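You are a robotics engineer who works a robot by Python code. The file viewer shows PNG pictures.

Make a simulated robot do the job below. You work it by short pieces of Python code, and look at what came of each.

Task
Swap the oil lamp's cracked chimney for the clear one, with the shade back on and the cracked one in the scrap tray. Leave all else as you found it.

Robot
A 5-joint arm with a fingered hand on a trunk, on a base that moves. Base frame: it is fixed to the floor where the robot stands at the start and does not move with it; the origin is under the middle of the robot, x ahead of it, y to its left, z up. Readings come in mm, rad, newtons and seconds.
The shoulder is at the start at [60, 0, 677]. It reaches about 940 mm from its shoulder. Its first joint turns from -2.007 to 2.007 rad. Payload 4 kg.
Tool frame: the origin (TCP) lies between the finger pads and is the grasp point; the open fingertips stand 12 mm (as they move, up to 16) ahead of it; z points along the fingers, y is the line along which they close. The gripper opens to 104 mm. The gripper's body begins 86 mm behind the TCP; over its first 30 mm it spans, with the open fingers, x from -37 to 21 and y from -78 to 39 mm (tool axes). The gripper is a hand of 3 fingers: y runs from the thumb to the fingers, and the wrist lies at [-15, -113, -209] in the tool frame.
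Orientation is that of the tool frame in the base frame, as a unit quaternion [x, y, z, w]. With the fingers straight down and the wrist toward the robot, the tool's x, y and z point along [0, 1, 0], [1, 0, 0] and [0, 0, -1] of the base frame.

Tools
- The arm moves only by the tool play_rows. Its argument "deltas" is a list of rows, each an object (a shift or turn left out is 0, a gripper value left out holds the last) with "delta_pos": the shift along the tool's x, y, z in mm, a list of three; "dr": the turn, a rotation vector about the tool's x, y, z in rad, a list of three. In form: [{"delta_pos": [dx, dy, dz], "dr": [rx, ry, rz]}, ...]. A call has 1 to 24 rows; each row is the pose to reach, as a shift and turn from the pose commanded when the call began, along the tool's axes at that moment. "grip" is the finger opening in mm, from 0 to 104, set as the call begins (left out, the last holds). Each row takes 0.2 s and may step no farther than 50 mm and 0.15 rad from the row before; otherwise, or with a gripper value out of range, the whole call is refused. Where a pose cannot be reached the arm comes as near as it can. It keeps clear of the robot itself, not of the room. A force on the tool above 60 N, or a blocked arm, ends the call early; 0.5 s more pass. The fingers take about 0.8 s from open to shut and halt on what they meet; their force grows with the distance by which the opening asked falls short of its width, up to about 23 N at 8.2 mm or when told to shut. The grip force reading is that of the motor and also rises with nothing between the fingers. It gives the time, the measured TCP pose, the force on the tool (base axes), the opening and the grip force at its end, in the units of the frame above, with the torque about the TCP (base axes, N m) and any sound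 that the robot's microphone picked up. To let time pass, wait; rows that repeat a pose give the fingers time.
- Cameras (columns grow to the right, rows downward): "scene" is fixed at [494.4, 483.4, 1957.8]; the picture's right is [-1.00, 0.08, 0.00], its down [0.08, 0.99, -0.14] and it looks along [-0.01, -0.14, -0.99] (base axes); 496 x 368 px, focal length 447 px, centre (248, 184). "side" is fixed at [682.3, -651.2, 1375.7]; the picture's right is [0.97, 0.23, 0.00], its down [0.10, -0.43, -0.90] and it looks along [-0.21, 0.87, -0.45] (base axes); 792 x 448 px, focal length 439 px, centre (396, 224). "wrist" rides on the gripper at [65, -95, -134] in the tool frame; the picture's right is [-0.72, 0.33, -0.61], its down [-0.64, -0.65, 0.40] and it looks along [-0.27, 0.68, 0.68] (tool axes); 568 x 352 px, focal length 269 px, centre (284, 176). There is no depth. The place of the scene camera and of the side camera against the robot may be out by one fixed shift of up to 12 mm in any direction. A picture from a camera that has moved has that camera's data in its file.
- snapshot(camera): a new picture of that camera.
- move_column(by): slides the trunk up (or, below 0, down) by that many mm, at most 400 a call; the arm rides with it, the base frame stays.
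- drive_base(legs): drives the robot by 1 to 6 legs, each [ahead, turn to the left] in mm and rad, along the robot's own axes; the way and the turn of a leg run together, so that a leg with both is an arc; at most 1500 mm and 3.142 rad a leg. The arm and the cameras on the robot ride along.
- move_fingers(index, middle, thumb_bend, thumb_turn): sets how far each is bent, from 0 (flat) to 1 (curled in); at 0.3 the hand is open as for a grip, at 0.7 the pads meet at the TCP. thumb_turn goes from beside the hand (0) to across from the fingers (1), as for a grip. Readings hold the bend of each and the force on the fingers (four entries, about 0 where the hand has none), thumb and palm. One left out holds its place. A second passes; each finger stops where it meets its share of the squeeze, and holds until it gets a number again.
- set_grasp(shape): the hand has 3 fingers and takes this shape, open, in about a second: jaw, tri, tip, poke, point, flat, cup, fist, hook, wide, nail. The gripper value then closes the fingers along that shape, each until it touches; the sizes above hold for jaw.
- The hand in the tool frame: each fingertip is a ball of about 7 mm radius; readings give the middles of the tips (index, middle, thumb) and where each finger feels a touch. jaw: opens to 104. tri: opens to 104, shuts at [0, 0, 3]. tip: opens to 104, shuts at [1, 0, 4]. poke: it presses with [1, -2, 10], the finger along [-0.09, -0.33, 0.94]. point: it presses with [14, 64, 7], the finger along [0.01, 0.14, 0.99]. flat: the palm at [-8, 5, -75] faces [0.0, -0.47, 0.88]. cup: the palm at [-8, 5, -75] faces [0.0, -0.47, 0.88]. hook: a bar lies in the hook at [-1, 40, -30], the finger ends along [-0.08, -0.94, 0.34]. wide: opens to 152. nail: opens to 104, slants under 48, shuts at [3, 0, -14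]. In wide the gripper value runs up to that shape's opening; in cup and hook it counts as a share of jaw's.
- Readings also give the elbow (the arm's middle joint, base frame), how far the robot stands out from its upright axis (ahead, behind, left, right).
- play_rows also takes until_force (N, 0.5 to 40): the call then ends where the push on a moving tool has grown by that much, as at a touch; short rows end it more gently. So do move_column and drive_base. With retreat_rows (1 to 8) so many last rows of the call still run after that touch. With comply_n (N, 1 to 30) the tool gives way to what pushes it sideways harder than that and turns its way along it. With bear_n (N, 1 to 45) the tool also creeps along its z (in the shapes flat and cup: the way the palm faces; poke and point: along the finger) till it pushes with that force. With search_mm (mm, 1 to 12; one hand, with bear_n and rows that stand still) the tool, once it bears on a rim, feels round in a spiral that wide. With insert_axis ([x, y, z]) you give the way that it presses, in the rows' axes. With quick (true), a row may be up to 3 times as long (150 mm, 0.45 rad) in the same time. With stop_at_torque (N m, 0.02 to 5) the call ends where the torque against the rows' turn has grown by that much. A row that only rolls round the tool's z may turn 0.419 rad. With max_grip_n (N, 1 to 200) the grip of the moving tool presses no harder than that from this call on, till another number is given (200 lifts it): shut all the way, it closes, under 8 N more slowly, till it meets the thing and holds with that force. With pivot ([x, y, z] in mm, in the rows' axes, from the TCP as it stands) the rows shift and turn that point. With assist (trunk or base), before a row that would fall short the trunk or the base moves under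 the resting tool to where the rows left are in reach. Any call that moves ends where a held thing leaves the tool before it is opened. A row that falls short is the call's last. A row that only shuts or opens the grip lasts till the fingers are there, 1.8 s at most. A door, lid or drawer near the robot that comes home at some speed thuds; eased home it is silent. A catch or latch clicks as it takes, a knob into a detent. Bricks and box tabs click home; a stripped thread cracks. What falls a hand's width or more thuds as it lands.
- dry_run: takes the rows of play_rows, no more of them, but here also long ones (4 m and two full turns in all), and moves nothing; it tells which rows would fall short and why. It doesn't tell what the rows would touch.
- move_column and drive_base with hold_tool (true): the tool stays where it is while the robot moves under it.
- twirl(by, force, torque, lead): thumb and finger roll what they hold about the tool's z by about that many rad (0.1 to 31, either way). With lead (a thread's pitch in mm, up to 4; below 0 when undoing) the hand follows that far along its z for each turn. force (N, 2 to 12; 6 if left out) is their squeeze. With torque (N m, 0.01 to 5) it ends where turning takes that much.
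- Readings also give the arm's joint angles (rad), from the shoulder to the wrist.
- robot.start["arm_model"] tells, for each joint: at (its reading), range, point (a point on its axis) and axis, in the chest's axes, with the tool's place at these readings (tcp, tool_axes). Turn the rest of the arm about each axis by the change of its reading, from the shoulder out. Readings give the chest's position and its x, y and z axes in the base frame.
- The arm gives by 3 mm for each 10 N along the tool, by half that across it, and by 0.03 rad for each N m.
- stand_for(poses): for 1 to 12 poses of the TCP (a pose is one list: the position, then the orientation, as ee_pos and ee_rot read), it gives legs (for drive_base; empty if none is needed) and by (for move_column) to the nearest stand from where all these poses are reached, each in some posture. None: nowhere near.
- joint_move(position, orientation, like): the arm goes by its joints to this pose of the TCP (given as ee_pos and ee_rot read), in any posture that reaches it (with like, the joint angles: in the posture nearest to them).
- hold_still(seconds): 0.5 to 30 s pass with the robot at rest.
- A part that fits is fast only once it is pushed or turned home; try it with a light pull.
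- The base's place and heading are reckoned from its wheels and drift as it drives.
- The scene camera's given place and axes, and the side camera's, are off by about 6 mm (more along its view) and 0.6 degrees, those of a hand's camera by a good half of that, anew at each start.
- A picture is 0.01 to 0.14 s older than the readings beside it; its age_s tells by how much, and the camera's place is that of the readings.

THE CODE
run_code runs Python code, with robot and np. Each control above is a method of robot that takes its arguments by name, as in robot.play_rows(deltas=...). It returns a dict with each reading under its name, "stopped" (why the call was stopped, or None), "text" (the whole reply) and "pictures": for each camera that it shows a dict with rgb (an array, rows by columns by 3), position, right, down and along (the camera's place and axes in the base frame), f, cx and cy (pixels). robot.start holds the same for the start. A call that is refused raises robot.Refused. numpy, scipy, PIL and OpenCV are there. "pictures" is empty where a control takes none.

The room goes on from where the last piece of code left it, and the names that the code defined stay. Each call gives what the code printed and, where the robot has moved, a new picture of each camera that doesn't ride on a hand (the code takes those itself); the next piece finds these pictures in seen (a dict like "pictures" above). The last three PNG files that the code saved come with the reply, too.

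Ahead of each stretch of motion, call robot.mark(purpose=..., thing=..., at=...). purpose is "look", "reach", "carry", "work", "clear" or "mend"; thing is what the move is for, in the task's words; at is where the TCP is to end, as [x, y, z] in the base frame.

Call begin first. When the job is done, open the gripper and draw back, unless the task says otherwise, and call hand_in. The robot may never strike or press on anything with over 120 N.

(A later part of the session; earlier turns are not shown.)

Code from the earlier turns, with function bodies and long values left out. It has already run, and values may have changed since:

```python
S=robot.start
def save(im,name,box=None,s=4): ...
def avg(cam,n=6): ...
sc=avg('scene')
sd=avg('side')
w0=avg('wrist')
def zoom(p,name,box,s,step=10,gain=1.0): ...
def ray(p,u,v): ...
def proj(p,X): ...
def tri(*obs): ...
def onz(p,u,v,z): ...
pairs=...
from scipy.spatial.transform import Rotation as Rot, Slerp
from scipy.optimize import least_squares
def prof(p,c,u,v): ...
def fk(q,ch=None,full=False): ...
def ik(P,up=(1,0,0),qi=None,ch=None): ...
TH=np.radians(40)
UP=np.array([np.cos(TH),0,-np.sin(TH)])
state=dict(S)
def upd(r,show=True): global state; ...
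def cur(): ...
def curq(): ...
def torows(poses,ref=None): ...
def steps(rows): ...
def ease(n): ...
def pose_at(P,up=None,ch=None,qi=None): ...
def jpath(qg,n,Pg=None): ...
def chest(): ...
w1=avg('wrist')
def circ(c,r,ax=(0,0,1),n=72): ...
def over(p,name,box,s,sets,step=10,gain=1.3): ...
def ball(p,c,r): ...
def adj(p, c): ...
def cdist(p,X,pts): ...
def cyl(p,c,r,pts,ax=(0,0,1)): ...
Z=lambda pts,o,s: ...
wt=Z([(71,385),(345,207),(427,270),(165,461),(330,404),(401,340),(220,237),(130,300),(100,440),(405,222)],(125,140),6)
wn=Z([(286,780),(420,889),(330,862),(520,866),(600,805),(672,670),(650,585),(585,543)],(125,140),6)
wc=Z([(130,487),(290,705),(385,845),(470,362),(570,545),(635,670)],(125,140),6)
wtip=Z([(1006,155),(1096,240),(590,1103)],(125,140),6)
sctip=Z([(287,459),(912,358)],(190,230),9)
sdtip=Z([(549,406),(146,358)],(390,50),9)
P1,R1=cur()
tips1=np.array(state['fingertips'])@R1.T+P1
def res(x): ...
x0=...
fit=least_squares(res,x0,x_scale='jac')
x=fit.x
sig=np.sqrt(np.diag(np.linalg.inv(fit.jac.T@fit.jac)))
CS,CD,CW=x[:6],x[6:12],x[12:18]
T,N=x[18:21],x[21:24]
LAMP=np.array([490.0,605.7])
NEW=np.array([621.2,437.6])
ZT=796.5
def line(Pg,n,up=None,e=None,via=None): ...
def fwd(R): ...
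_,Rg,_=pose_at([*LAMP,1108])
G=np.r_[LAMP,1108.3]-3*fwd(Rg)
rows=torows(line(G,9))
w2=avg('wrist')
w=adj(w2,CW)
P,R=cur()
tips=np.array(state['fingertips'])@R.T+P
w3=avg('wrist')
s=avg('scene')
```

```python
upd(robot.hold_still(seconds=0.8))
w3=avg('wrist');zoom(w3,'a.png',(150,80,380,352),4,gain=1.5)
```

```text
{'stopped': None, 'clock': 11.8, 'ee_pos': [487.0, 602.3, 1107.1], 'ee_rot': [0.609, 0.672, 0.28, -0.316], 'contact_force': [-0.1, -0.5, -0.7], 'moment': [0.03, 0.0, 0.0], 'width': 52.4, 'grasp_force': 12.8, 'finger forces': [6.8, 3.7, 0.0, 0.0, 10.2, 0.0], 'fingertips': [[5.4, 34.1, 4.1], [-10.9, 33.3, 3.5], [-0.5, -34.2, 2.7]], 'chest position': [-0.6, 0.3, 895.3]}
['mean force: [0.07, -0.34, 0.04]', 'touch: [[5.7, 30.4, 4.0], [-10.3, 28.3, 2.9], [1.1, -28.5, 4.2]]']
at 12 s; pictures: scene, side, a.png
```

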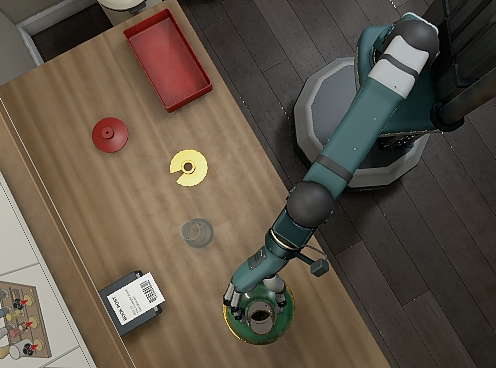

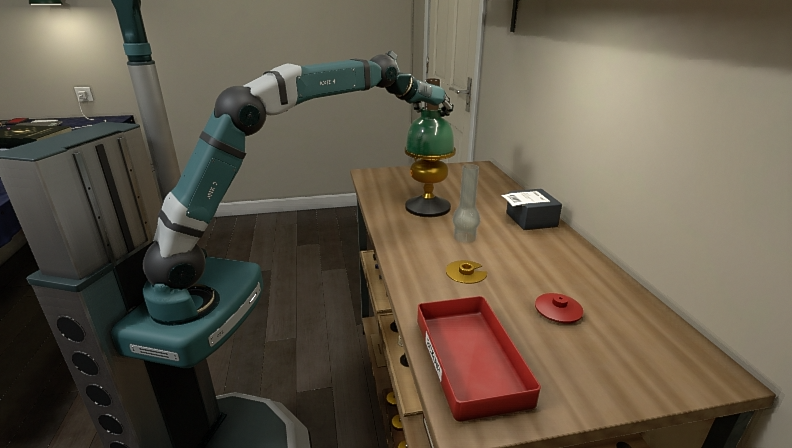

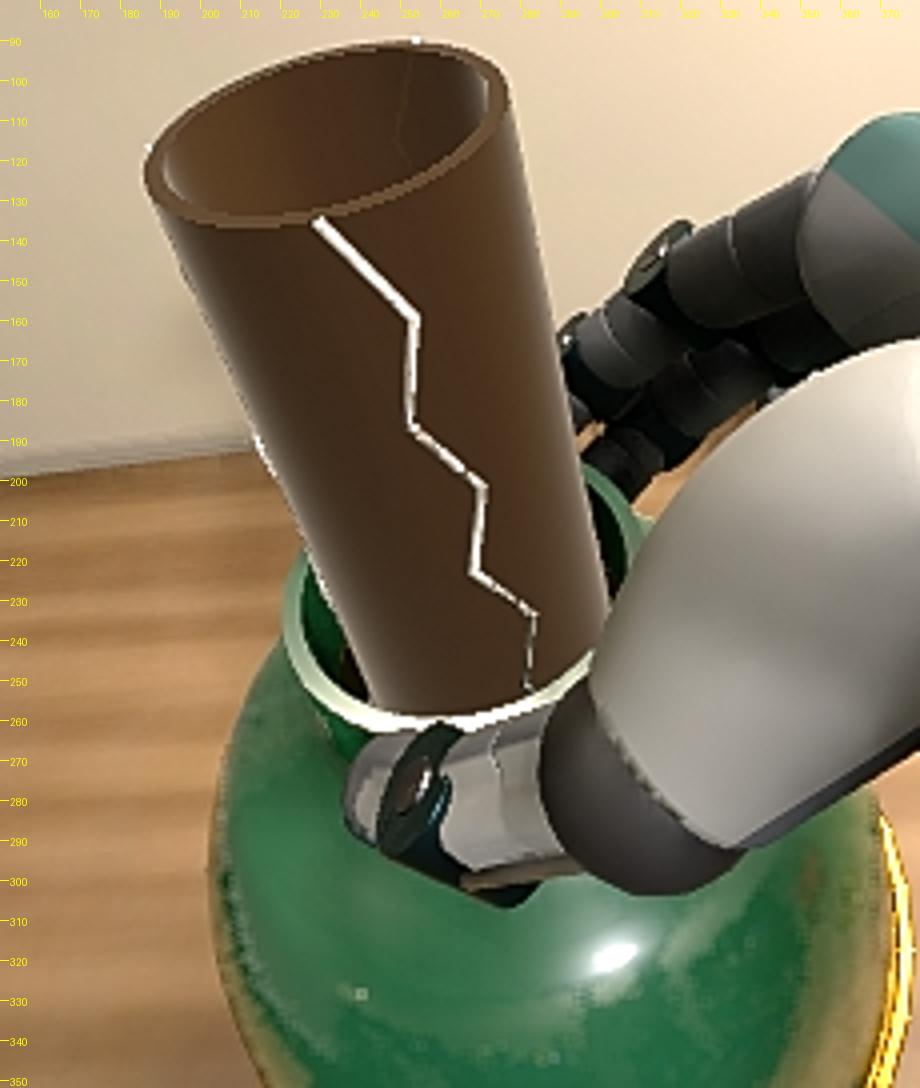

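```python
LOG=[]
def log(n):
    p,R=cur();pf,Rf=fk(curq(),chest());LOG.append((n,p,R,pf,Rf,curq(),chest()));print(n,'read',p,'fk',pf,'up',R.T@[0,0,1.],Rf.T@[0,0,1.])
log('shade grasp')
def vert(dz,n,e=None):
    u=cur()[1].T@[0,0,1.]
    return [{'delta_pos':(u*dz*s).round(2).tolist()} for s in (ease(n) if e is None else e)]
robot.mark(purpose='carry',thing='shade',at=[322,765,920])
upd(robot.play_rows(deltas=vert(22,5)));log('shade +22')
w4=avg('wrist');zoom(w4,'a.png',(150,80,400,352),4,gain=1.5)
sd4=avg('side');zoom(sd4,'b.png',(390,50,480,220),7,gain=1.3)
zoom(avg('scene'),'c.png',(200,250,320,360),8)
```

```text
shade grasp read [ 487.   602.3 1107.1] fk [ 489.109  601.046 1107.551] up [ 0.765 -0.009 -0.644] [ 0.765 -0.008 -0.644]
{'stopped': None, 'clock': 13.1, 'ee_pos': [489.9, 602.0, 1131.2], 'ee_rot': [0.608, 0.672, 0.281, -0.316], 'contact_force': [-0.1, -0.2, -3.6], 'moment': [-0.02, -0.01, 0.0], 'width': 50.9, 'grasp_force': 12.5, 'finger forces': [7.5, 4.2, 0.0, 0.1, 11.6, 0.1], 'fingertips': [[5.4, 34.1, 4.1], [-10.9, 33.3, 3.5], [-0.6, -34.0, 3.2]], 'chest position': [-0.4, 0.6, 895.3]}
['touch: [[5.3, 29.3, 4.5], [-11.1, 27.8, 5.2], [-0.2, -29.3, 3.6]]']
shade +22 read [ 489.9  602.  1131.2] fk [ 489.538  601.581 1132.085] up [ 0.766 -0.007 -0.642] [ 0.765 -0.006 -0.644]
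at 13 s; pictures: scene, side, a.png, b.png, c.png
```

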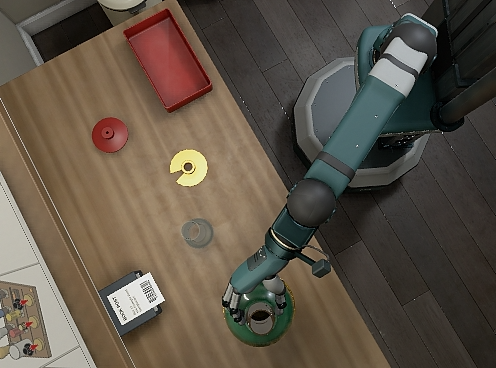

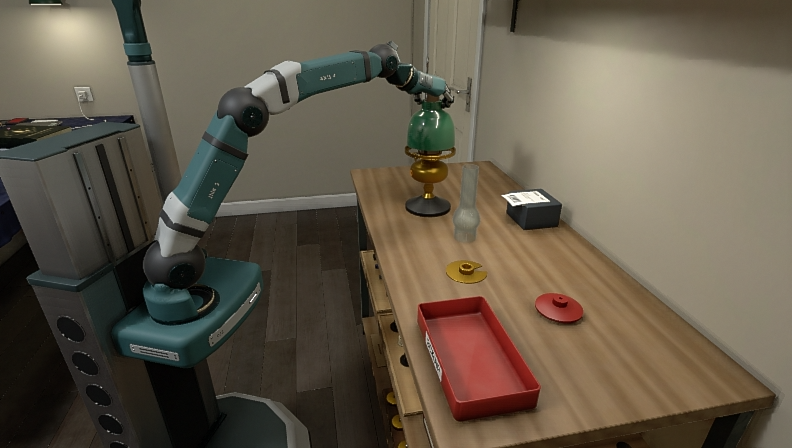

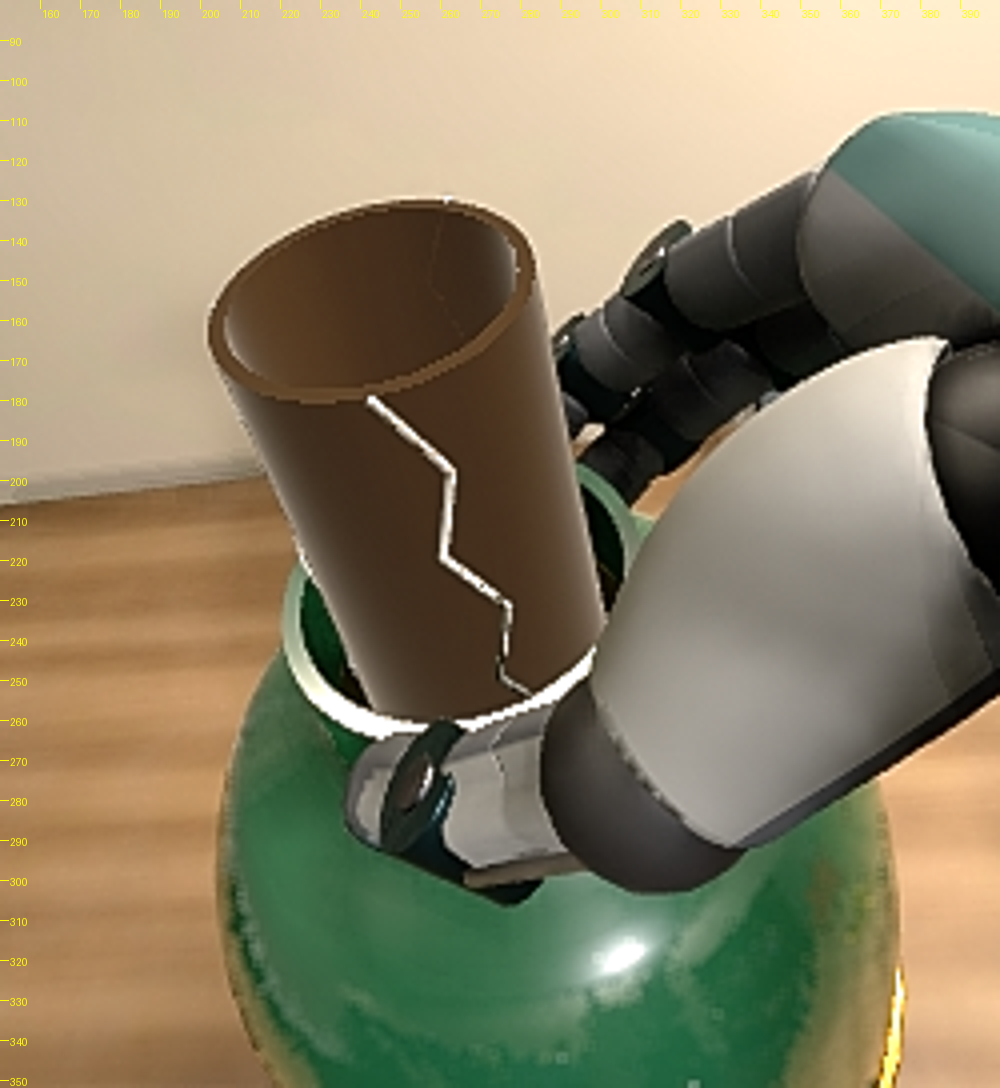

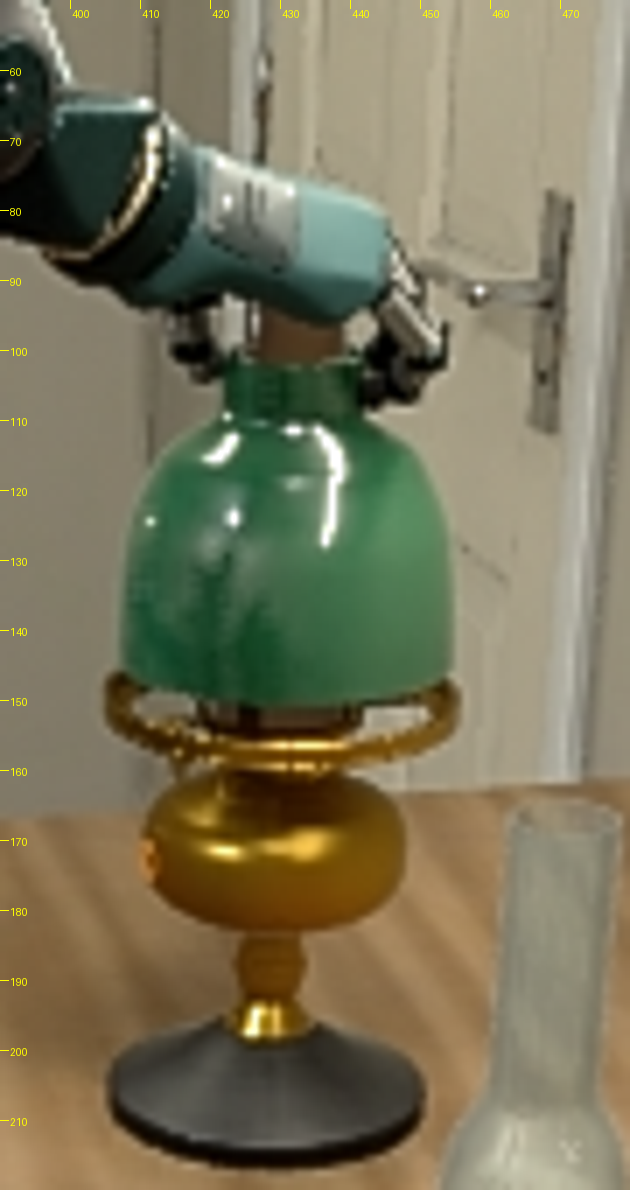

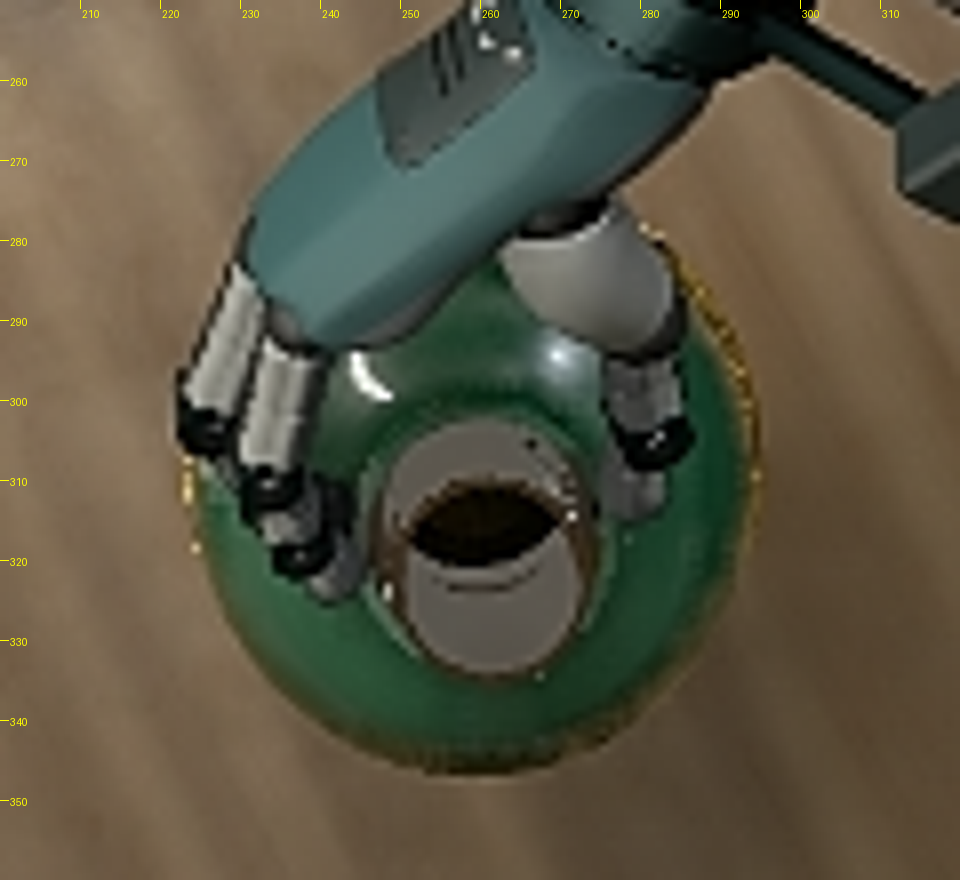

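```python
upd(robot.move_column(by=205));log('shade top')
w5=avg('wrist');zoom(w5,'a.png',(150,80,400,352),4,gain=1.5)
sd5=avg('side');zoom(sd5,'b.png',(390,0,480,220),6,gain=1.3)
```

```text
{'stopped': None, 'clock': 16.1, 'ee_pos': [489.0, 600.4, 1336.0], 'ee_rot': [0.608, 0.672, 0.281, -0.316], 'contact_force': [-0.7, 0.4, -3.0], 'moment': [0.01, -0.01, -0.01], 'width': 50.9, 'grasp_force': 13.0, 'finger forces': [7.6, 4.6, 0.1, 0.0, 12.1, 0.0], 'fingertips': [[4.4, 34.2, 3.6], [-10.9, 33.3, 3.5], [-0.5, -34.2, 3.3]], 'chest position': [1.1, -0.2, 1100.3]}
['touch: [[6.1, 30.3, 5.1], [-11.4, 28.6, 4.2], [1.6, -29.0, 3.7]]']
shade top read [ 489.   600.4 1336. ] fk [ 489.196  601.154 1337.497] up [ 0.766 -0.007 -0.642] [ 0.766 -0.007 -0.643]
at 16 s; pictures: scene, side, a.png, b.png
```

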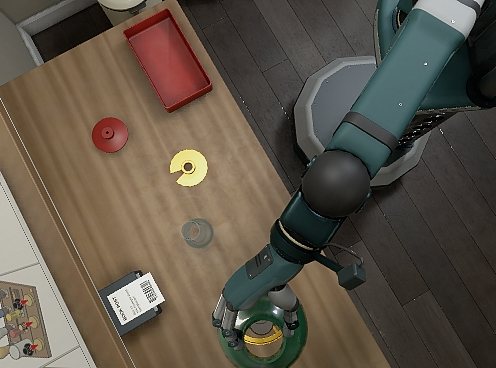

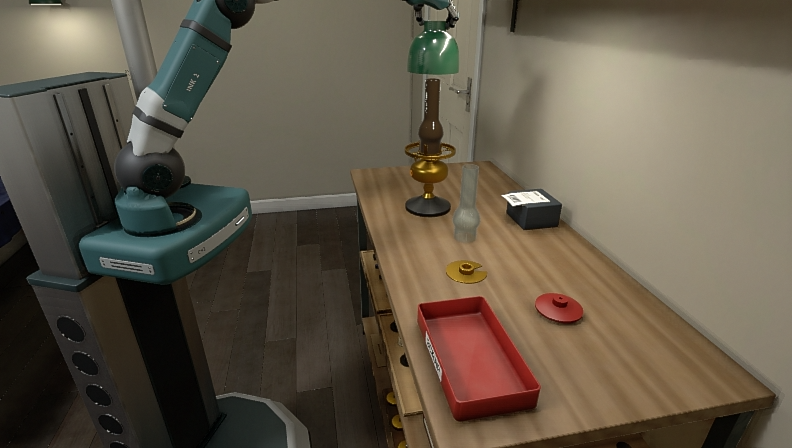

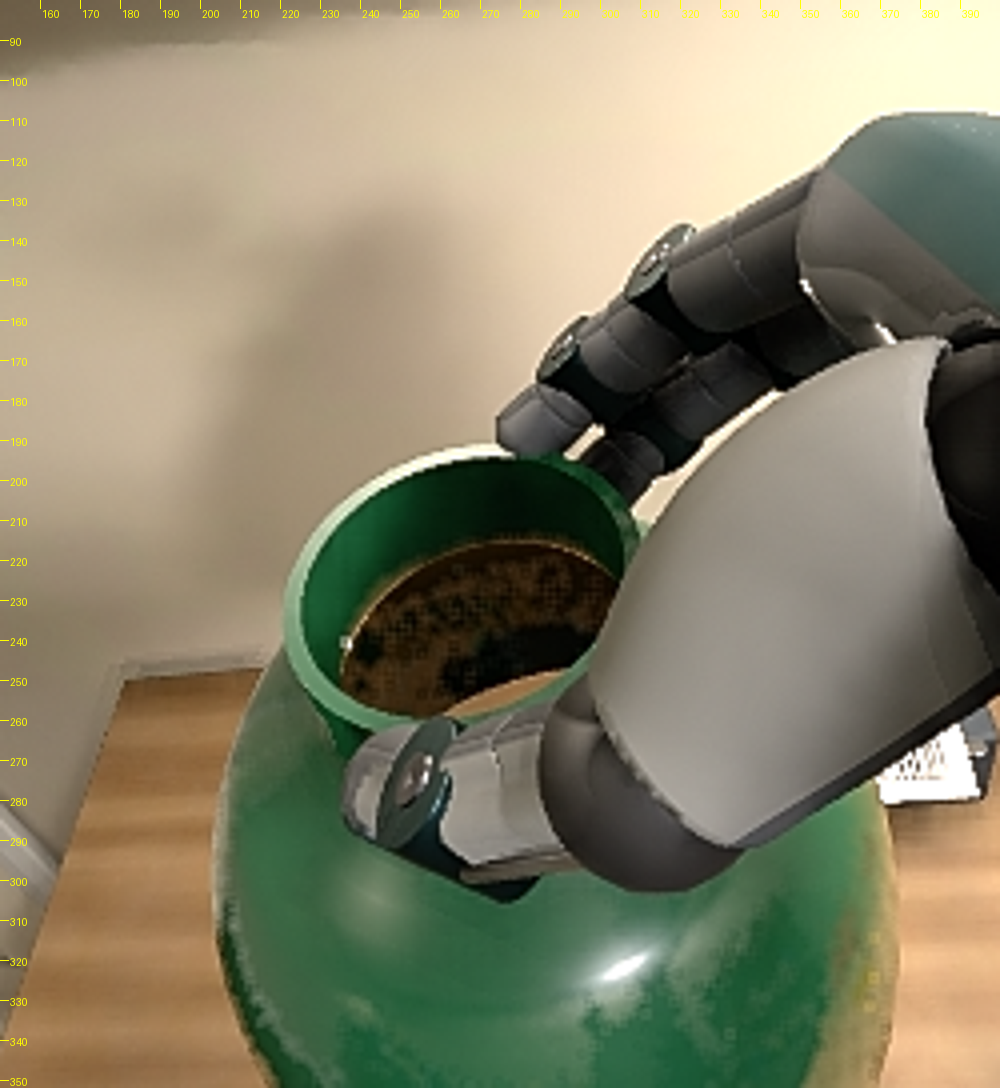

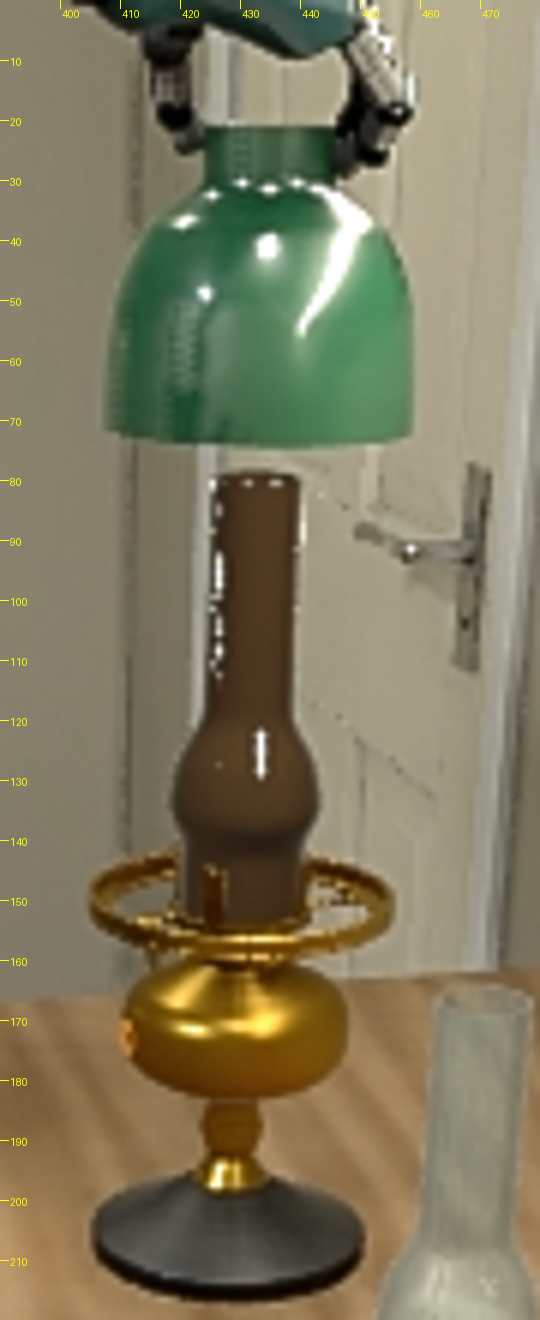

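```python
SC=adj(sc,CS);SD=adj(sd,CD)
e1=onz(SC,176,0,ZT);e2=onz(SC,391,368,ZT);tb=(e2-e1)[:2];tb/=np.linalg.norm(tb);nb=np.array([tb[1],-tb[0]])
print(e1,e2,nb,'edge n',e1[:2]@nb,onz(SD,350,169.5,ZT)[:2]@nb,'lamp',LAMP@nb,LAMP@tb)
SPOT=nb*(e1[:2]@nb+128)+tb*(LAMP@tb+215);print(SPOT,np.linalg.norm(SPOT-LAMP))
def sm(t,a,b):
    t=np.clip((t-a)/(b-a),0,1);return 0.5-0.5*np.cos(np.pi*t)
p0,_=cur();Pg=np.r_[SPOT,934]
via=lambda t:np.r_[p0[:2]+(Pg[:2]-p0[:2])*sm(t,0,0.6),p0[2]+(Pg[2]-p0[2])*sm(t,0.27,1)]
n=22;poses=line(Pg,n,e=np.arange(1,n+1)/n,via=via);rows=torows(poses);print(steps(rows))
print(np.array([[np.linalg.norm(p[:2]-LAMP),p[2]-125.5] for p,R in poses]).T.round(0))
t=robot.dry_run(deltas=rows)['text'];print(t)
if 'every row is in reach' in t and steps(rows)[0]<50:
    robot.mark(purpose='carry',thing='shade',at=[*SPOT,922])
    upd(robot.play_rows(deltas=rows));log('over spot')
    if not state['stopped']:
        upd(robot.play_rows(deltas=vert(-18,0,e=np.arange(1,10)/9),until_force=2.5));log('spot')
    w6=avg('wrist');zoom(w6,'a.png',(0,0,568,352),2,gain=1.5)
    zoom(avg('side'),'b.png',(340,100,480,230),7,gain=1.3)
```

```text
[ 647.213 -211.446  796.5  ] [176.057 804.945 796.5  ] [0.907 0.421] edge n 498.2636512130877 498.42067337565396 lamp 699.29602239568 343.44950583976805
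[333.318 770.046] 227.06546906245333
(np.float64(39.1), np.float64(0.034))
[[   4.   10.   25.   45.   69.   96.  123.  150.  174.  195.  212.  222.  227.  227.  227.  227.  227.  227.  227.  227.  227.  227.]
 [1210. 1210. 1210. 1210. 1210. 1210. 1206. 1194. 1176. 1150. 1120. 1085. 1047. 1008.  969.  932.  897.  867.  842.  824.  812.  808.]]
every row is in reach
fingertips at the last pose, as now bent (base frame): [[364.0, 790.0, 935.0], [367.0, 780.0, 923.0], [302.0, 760.0, 932.0]]
{'stopped': None, 'clock': 21.2, 'ee_pos': [334.4, 770.4, 934.7], 'ee_rot': [0.506, 0.753, 0.234, -0.35], 'contact_force': [0.2, 0.1, -3.1], 'moment': [-0.02, 0.02, 0.04], 'width': 51.1, 'grasp_force': 13.2, 'finger forces': [7.7, 4.2, 0.1, 0.1, 11.7, 0.1], 'fingertips': [[4.4, 34.2, 3.6], [-10.9, 33.3, 3.5], [-0.5, -34.2, 3.3]], 'chest position': [1.1, -0.0, 1100.4]}
['touch: [[6.3, 29.9, 5.1], [-10.8, 27.9, 4.8], [1.1, -29.5, 3.2]]']
over spot read [334.4 770.4 934.7] fk [334.309 770.448 935.744] up [ 0.764 -0.002 -0.646] [ 0.766 -0.001 -0.643]
{'stopped': "stopped in row 8: the force on the tool changed by as much as was asked; the commanded pose now lies on the row's line, as far along as the tool got", 'clock': 23.2, 'ee_pos': [334.7, 770.6, 922.8], 'ee_rot': [0.506, 0.752, 0.236, -0.35], 'contact_force': [0.4, 0.1, -1.4], 'moment': [-0.01, 0.0, 0.01], 'width': 51.2, 'grasp_force': 12.8, 'finger forces': [8.1, 4.3, 0.0, 0.0, 12.0, 0.1], 'fingertips': [[4.4, 34.2, 3.6], [-10.9, 33.3, 3.5], [-0.3, -33.0, 2.9]], 'chest position': [1.0, -0.1, 1100.4]}
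['touch: [[6.0, 30.7, 5.3], [-10.0, 28.0, 5.2], [0.9, -28.9, 3.2]]', "stopped in row 8: the force on the tool changed by as much as was asked; the commanded pose now lies on the row's line, as far along as the tool got"]
spot read [334.7 770.6 922.8] fk [334.135 770.022 924.747] up [ 0.765  0.001 -0.644] [ 0.765 -0.001 -0.644]
at 23 s; pictures: scene, side, a.png, b.png
```

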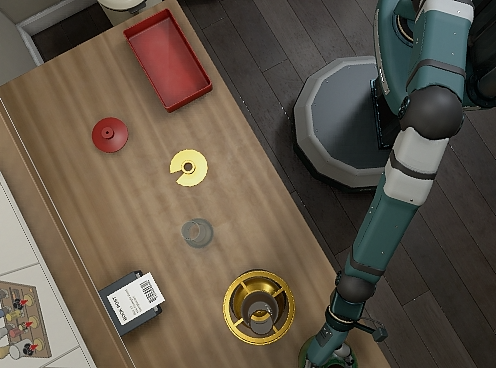

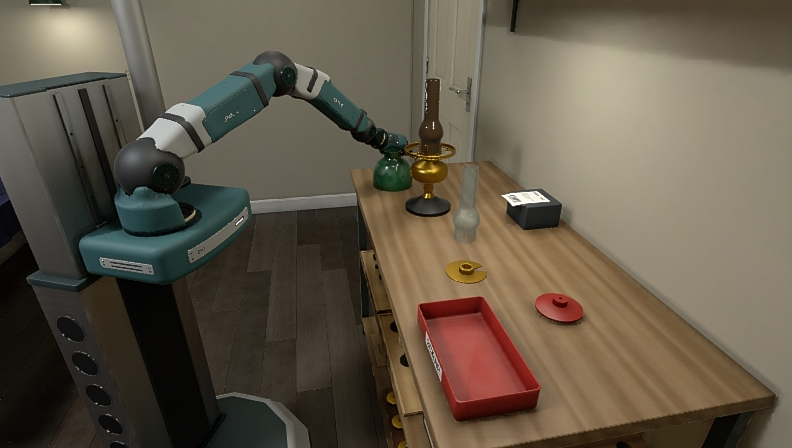

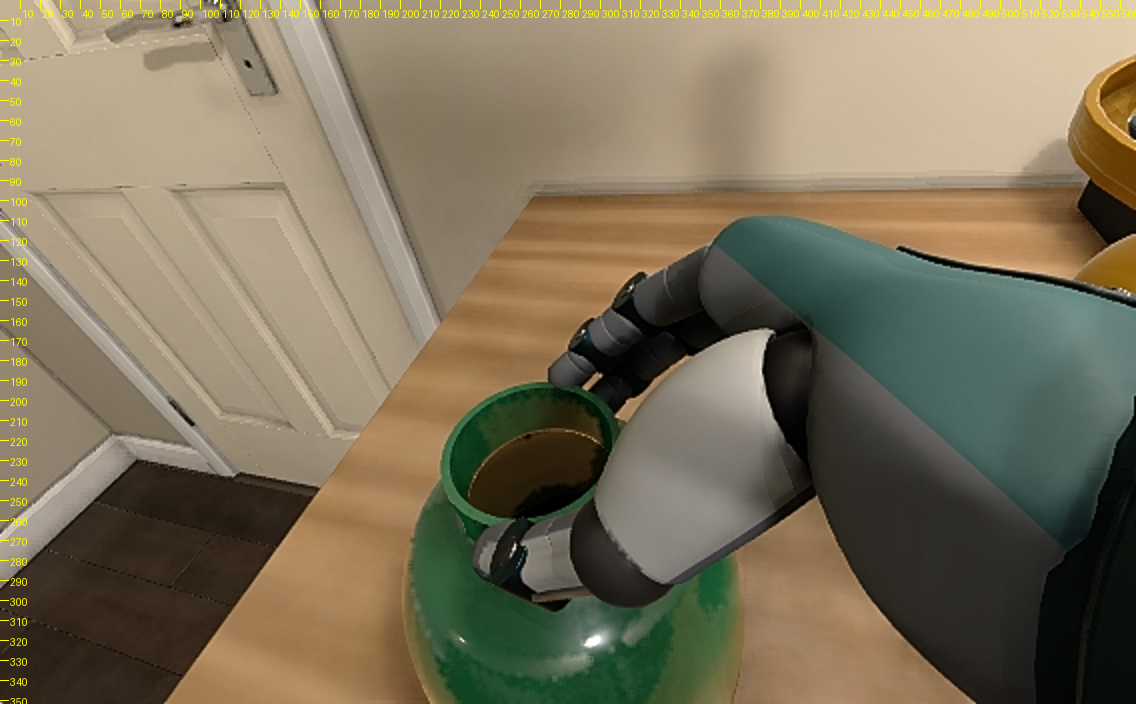

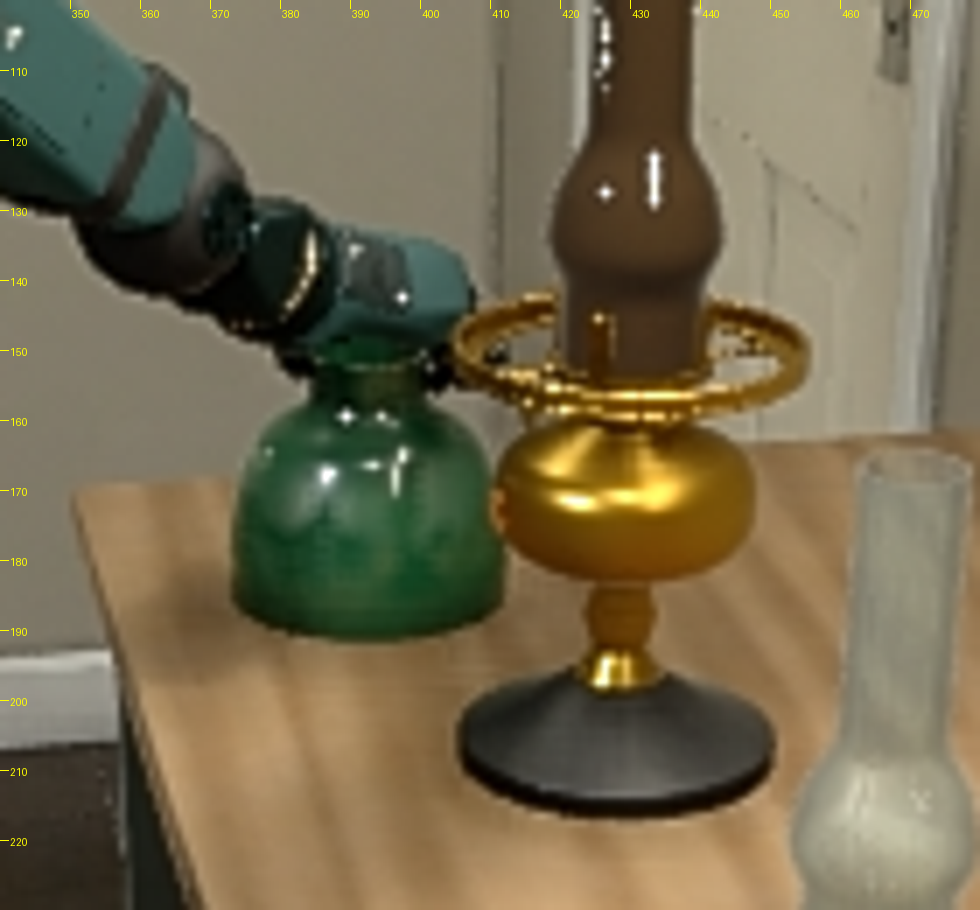

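```python
HS=[((6,58,3),9),((-11,59,4),9),((0,-60,2),11),((8,62,-25),12),((-14,70,-20),12),((10,55,-55),13),((-18,62,-50),13),((-8,35,-85),22),((0,-58,-30),14),((0,-45,-70),24),((-8,0,-110),35),((-12,-50,-150),45),((-15,-113,-209),55),((65,-95,-134),28)]
def obst(X,c,prof):
    r=np.linalg.norm(X[:2]-c);return min(np.hypot(max(r-R_,0),max(X[2]-z,0)) for z,R_ in prof)
PL_BARE=[(1000,77),(1015,36)];PL_CH=PL_BARE+[(1075,37),(1191,21)];P_SH=[(900,70),(929,29)];P_CH=[(895,37),(1010,21)]
def clearance(poses,obs):
    return np.array([[min(obst(R@np.array(c)+p,oc,pr)-r for c,r in HS) for p,R in poses] for oc,pr in obs]).round(0)
SHP,SHR=cur();SHQ=curq();SH_C=np.array([334.4,770.3])+3.5*fwd(SHR)[:2]
_,Rg,_=pose_at([*LAMP,1120]);f_=fwd(Rg)
GO=np.r_[LAMP,1120.]-3.2*f_+np.array([-0.6,0,0]);print(GO)
p0,_=cur();A=GO-40*f_
via=lambda t:np.r_[p0[:2]+(A[:2]-p0[:2])*sm(t,0.12,0.72)+40*f_[:2]*sm(t,0.62,1),p0[2]+(1245-p0[2])*sm(t,0,0.52)+(GO[2]-1245)*sm(t,0.56,1)]
n=24;poses=line(GO,n,e=np.arange(1,n+1)/n,via=via);rows=torows(poses);print(steps(rows))
cl=clearance(poses,[(LAMP,PL_CH),(SH_C,P_SH)]);print(cl)
t=robot.dry_run(deltas=rows)['text'];print(t)
```

```text
[ 489.746  602.519 1120.   ]
(np.float64(45.4), np.float64(0.035))
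[[ 35.  35.  41.  56.  66.  65.  49.  33.  27.  30.  33.  34.  35.  40.  45.  47.  42.  35.  31.  29.  28.  27.  27.  27.]
 [  8.  22.  32.  57.  93. 133. 177. 217. 255. 287. 313. 331. 342. 350. 352. 348. 337. 320. 302. 284. 268. 255. 247. 244.]]
every row is in reach
fingertips at the last pose, as now bent (base frame): [[523.0, 613.0, 1122.0], [523.0, 603.0, 1110.0], [457.0, 602.0, 1119.0]]
at 23 s; pictures: scene, side
```

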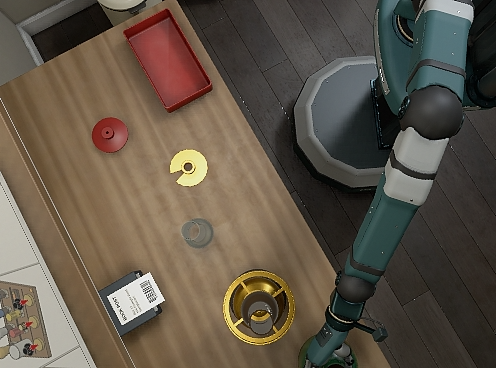

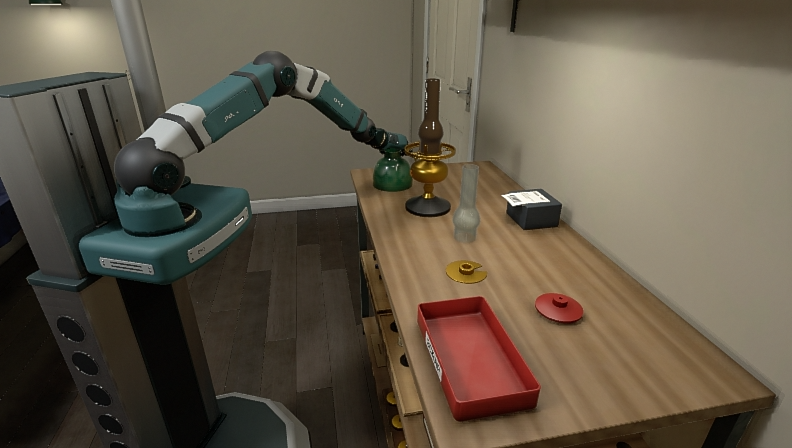

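```python
robot.mark(purpose='clear',thing='shade',at=cur()[0].tolist())
upd(robot.play_rows(deltas=[{'delta_pos':[0,0,0]}],grip=88));log('released')
w7=avg('wrist');zoom(w7,'a.png',(150,80,400,352),3,gain=1.5)
if state['width']>75:
    robot.mark(purpose='reach',thing='cracked chimney',at=GO.tolist())
    upd(robot.play_rows(deltas=rows));log('at old')
    w8=avg('wrist');w=adj(w8,CW)
    over(w,'b.png',(150,80,400,352),4.5,[circ([*LAMP,1190],20.6),circ([*LAMP,1040],36),circ([*LAMP,982],30),circ([*LAMP,995],76)],gain=1.5)
    sc8=avg('scene');zoom(sc8,'c.png',(200,250,320,360),8)
```

```text
{'stopped': None, 'clock': 24.4, 'ee_pos': [333.5, 771.1, 925.1], 'ee_rot': [0.506, 0.752, 0.236, -0.35], 'contact_force': [-0.4, -0.1, -0.3], 'moment': [-0.01, 0.0, -0.01], 'width': 90.9, 'grasp_force': 0.0, 'finger forces': [0.0, 0.0, 0.1, 0.0, 0.0, 0.0], 'fingertips': [[4.7, 51.6, 3.9], [-11.2, 51.4, 4.7], [-1.5, -52.8, 2.2]], 'chest position': [0.9, -0.3, 1100.4]}
['mean force: [-0.01, -0.02, -0.77]']
released read [333.5 771.1 925.1] fk [334.202 770.184 925.564] up [ 0.765  0.001 -0.644] [ 0.766 -0.001 -0.643]
{'stopped': None, 'clock': 29.6, 'ee_pos': [489.8, 603.5, 1122.2], 'ee_rot': [0.605, 0.675, 0.282, -0.314], 'contact_force': [0.4, 0.2, 0.4], 'moment': [-0.02, -0.02, 0.01], 'width': 91.0, 'grasp_force': 0.0, 'finger forces': [0.1, 0.0, 0.0, 0.0, 0.1, 0.0], 'fingertips': [[4.7, 51.6, 3.9], [-11.2, 51.4, 4.7], [-0.4, -52.9, 3.3]], 'chest position': [0.9, -0.4, 1100.4]}
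[]
at old read [ 489.8  603.5 1122.2] fk [ 489.339  603.696 1122.177] up [ 0.765  0.001 -0.644] [ 0.764 -0.    -0.645]
at 30 s; pictures: scene, side, a.png, b.png, c.png
```

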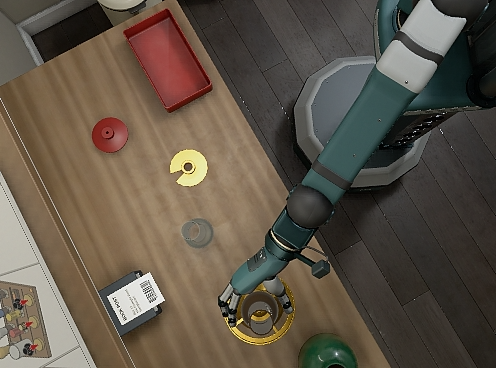

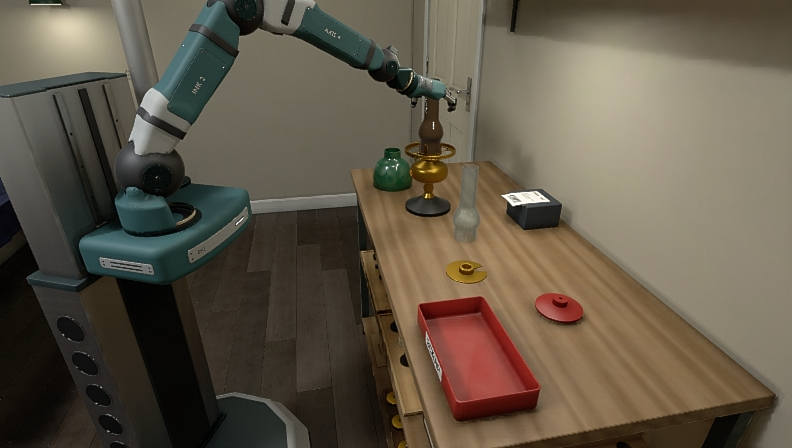

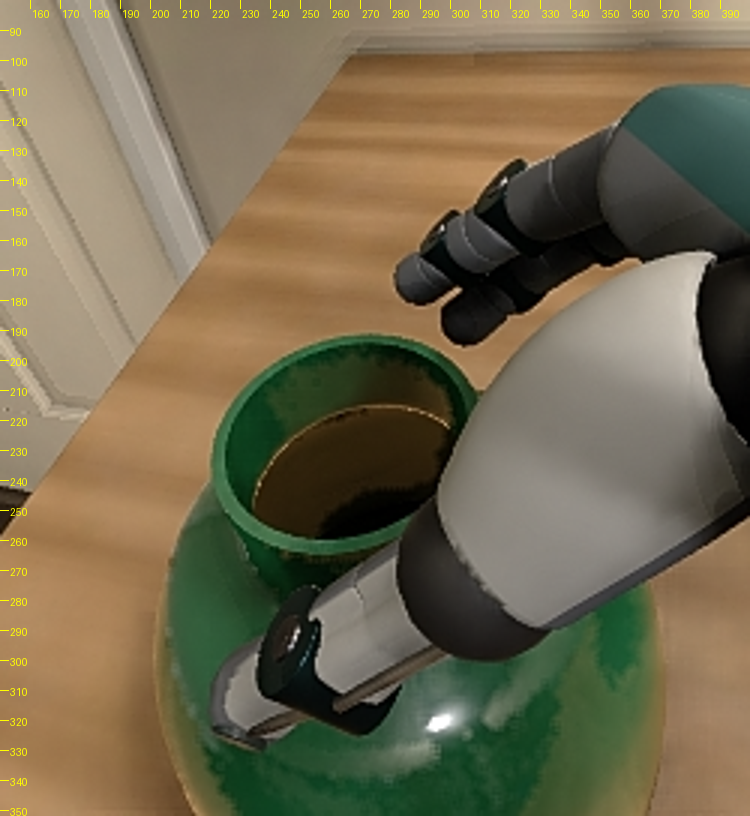

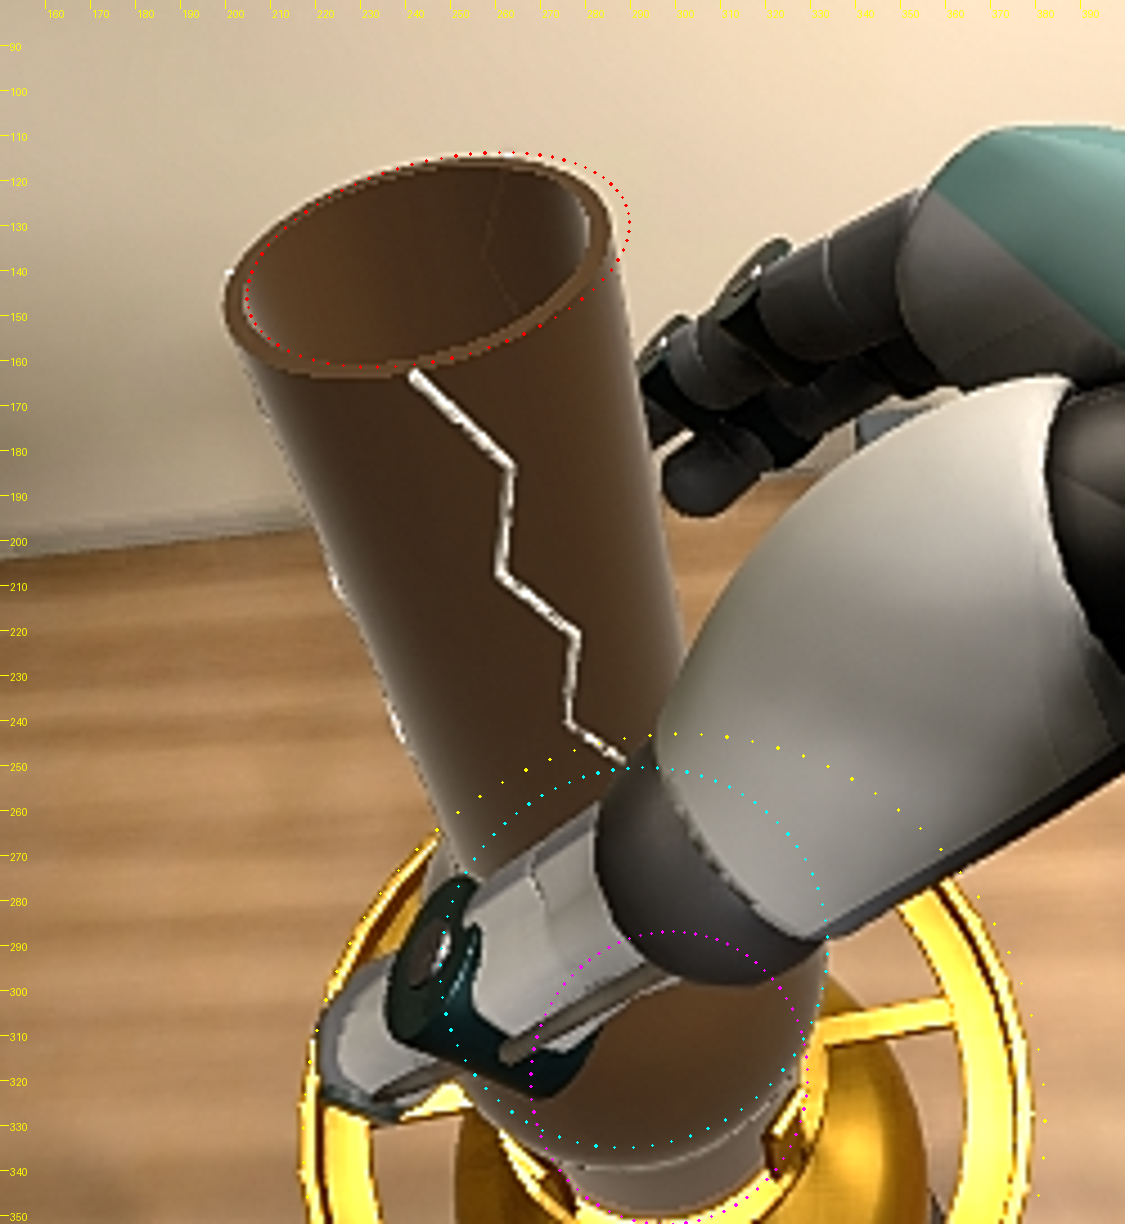

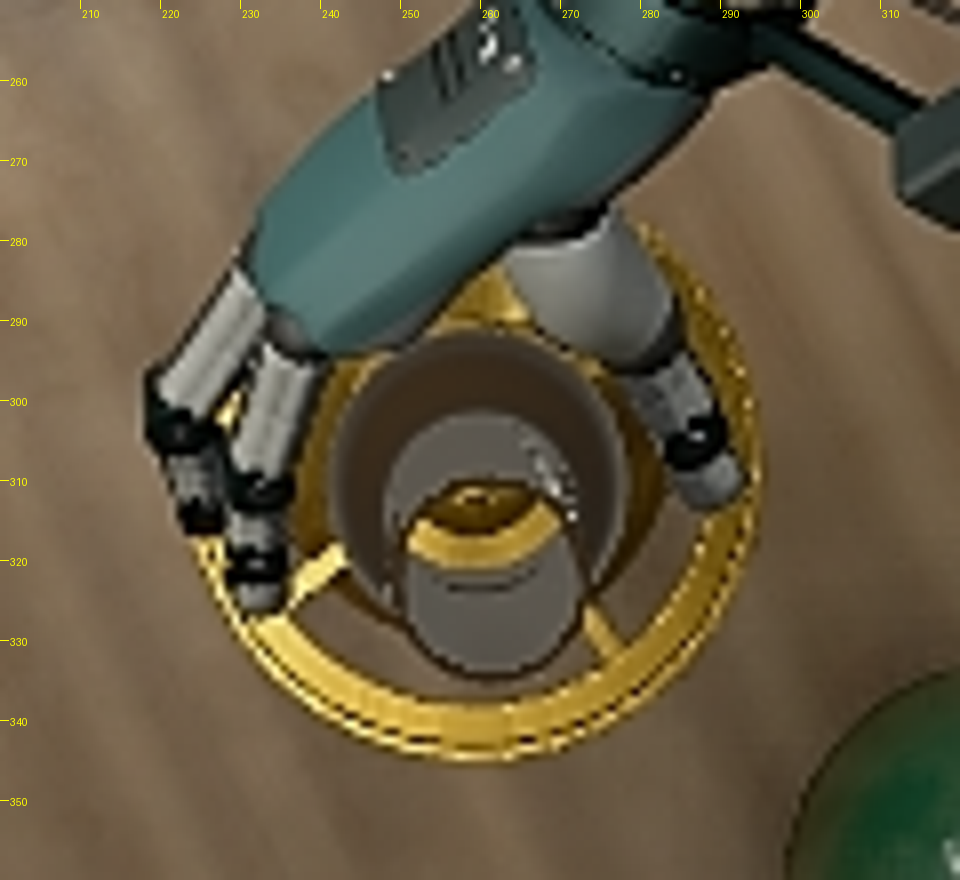

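```python
from scipy.ndimage import map_coordinates, gaussian_filter
CAMP=np.array([65,-95,-134.]);_R=Rot.from_quat(S['ee_rot']).as_matrix()
CAMB=Rot.from_matrix(np.array([[-0.721,0.325,-0.613],[-0.638,-0.655,0.404],[-0.27,0.682,0.679]]).T).as_matrix()
def toolcam(w):
    q=dict(w);q['position']=CAMP.copy();q['right'],q['down'],q['along']=CAMB.T;return adj(q,CW)
def edges(img,U,Nn,rng=3.0):
    t=np.arange(-rng,rng+.01,0.1);out=[];st=[]
    g=gaussian_filter(np.asarray(img,float),(0.5,0.5,0))
    for u,n in zip(U,Nn):
        P=u+t[:,None]*n
        v=np.stack([map_coordinates(g[...,c],[P[:,1]-.5,P[:,0]-.5],order=3,prefilter=False,mode='nearest') for c in range(3)],1)
        gr=np.linalg.norm(np.gradient(v,axis=0),axis=1);i=np.argmax(gr);out.append(P[i]);st.append(gr[i]*10*(0<i<len(t)-1))
    return np.array(out),np.array(st)
def sil(p,c,r,ax,hs):
    ax=np.array(ax,float);v=np.array(p['position'])-c;v-=ax*(v@ax);D=np.linalg.norm(v);v/=D;s=np.cross(ax,v);ca=r/D;sa=np.sqrt(1-ca*ca)
    return [np.array([c+r*(ca*v+sg*sa*s)+ax*h for h in hs]) for sg in (1,-1)]
def normals(U,closed=True):
    T=np.roll(U,-1,0)-np.roll(U,1,0) if closed else np.gradient(U,axis=0)
    T/=np.linalg.norm(T,axis=1)[:,None];return np.c_[T[:,1],-T[:,0]]
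def fit_tube(w,c0,ax0,free_ax=False,r=20.6,hs=(np.linspace(-8,-60,14),np.linspace(-8,-45,10)),rng=(5,2.5,1.5),name=None,minst=6):
    p=toolcam(w);c=np.array(c0,float);ax=np.array(ax0,float);ax/=np.linalg.norm(ax)
    a=np.cross(ax,[0,1,0]);a/=np.linalg.norm(a);b=np.cross(ax,a);x=np.r_[c,0,0]
    def un(x):
        A=ax+a*x[3]+b*x[4];return x[:3],A/np.linalg.norm(A)
    for g in rng:
        c,A=un(x);X=circ(c,r,A,60);U=proj(p,X);Nn=normals(U)
        v=p['position']-c;v-=A*(v@A);far=((X-c)@v)/np.linalg.norm(v)/r<0.05
        E1,s1=edges(w['rgb'],U[far],Nn[far],g);E1=E1[s1>minst]
        L=[proj(p,sil(p,c,r,A,hs[i])[i]) for i in range(2)]
        E2=[]
        for l in L:
            e,s=edges(w['rgb'],l,normals(l,False),g);E2.append(e[s>minst])
        E2=np.vstack(E2)
        def f(x):
            c,A=un(x);return np.r_[cdist(p,circ(c,r,A,120),E1),cyl(p,c,r,E2,A),x[3:]*(3 if free_ax else 3000)]
        F=least_squares(f,x,loss='soft_l1',f_scale=0.4,x_scale=[1,1,1,.01,.01]);x=F.x
    c,A=un(x)
    if name: over(p,name,(170,80,400,352),4.5,[circ(c,r,A)]+sil(p,c,r,A,np.linspace(0,-110,30))+[circ(c-A*150,36,A),circ(c-A*208,30,A)],gain=1.4)
    return c,A,np.sqrt(np.mean(F.fun**2)).round(2)
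FW=np.array([np.sin(TH),0,np.cos(TH)])
def fyu(c): return np.array([c@FW,c[1],c@UP]).round(2)
L_={l[0]:l for l in LOG}
for nm,w,h in [('shade grasp',w3,83),('shade +22',w4,59),('at old',w8,68)]:
    l=L_[nm];u=l[4].T@[0,0,1.]
    c,A,e=fit_tube(w,u*h+FW*4,u,name='a.png',hs=(np.linspace(-8,-50,14),np.linspace(-8,-45,10)))
    print(nm,'at grasp level',fyu(c-A*(c@UP)),'top',fyu(c),e,'world',l[1]+l[2]@c,l[3]+l[4]@c)
    c,A,e=fit_tube(w,c,u,True,rng=(1.5,),hs=(np.linspace(-8,-50,14),np.linspace(-8,-45,10)));print('   free',fyu(c),fyu(A*100),e)
```

```text
shade grasp at grasp level [ 5.49 -0.3   0.  ] top [ 5.31 -0.95 81.68] 0.38 world [ 486.196  607.665 1188.778] [ 488.25   606.472 1189.225]
   free [ 5.68 -0.61 81.68] [  0.8   -0.15 100.  ] 0.36
shade +22 at grasp level [ 5.43 -2.01  0.  ] top [ 5.35 -2.36 59.7 ] 0.24 world [ 487.393  607.091 1190.922] [ 486.983  606.773 1191.796]
   free [ 5.58 -2.16 59.66] [  0.45  -0.28 100.  ] 0.23
at old at grasp level [ 4.06 -0.28  0.  ] top [ 3.88 -0.3  68.01] 0.43 world [ 489.02   607.397 1190.202] [ 488.617  607.706 1190.174]
   free [ 4.4   0.16 68.12] [ 1.84  1.5  99.97] 0.4
at 30 s; pictures: a.png
```

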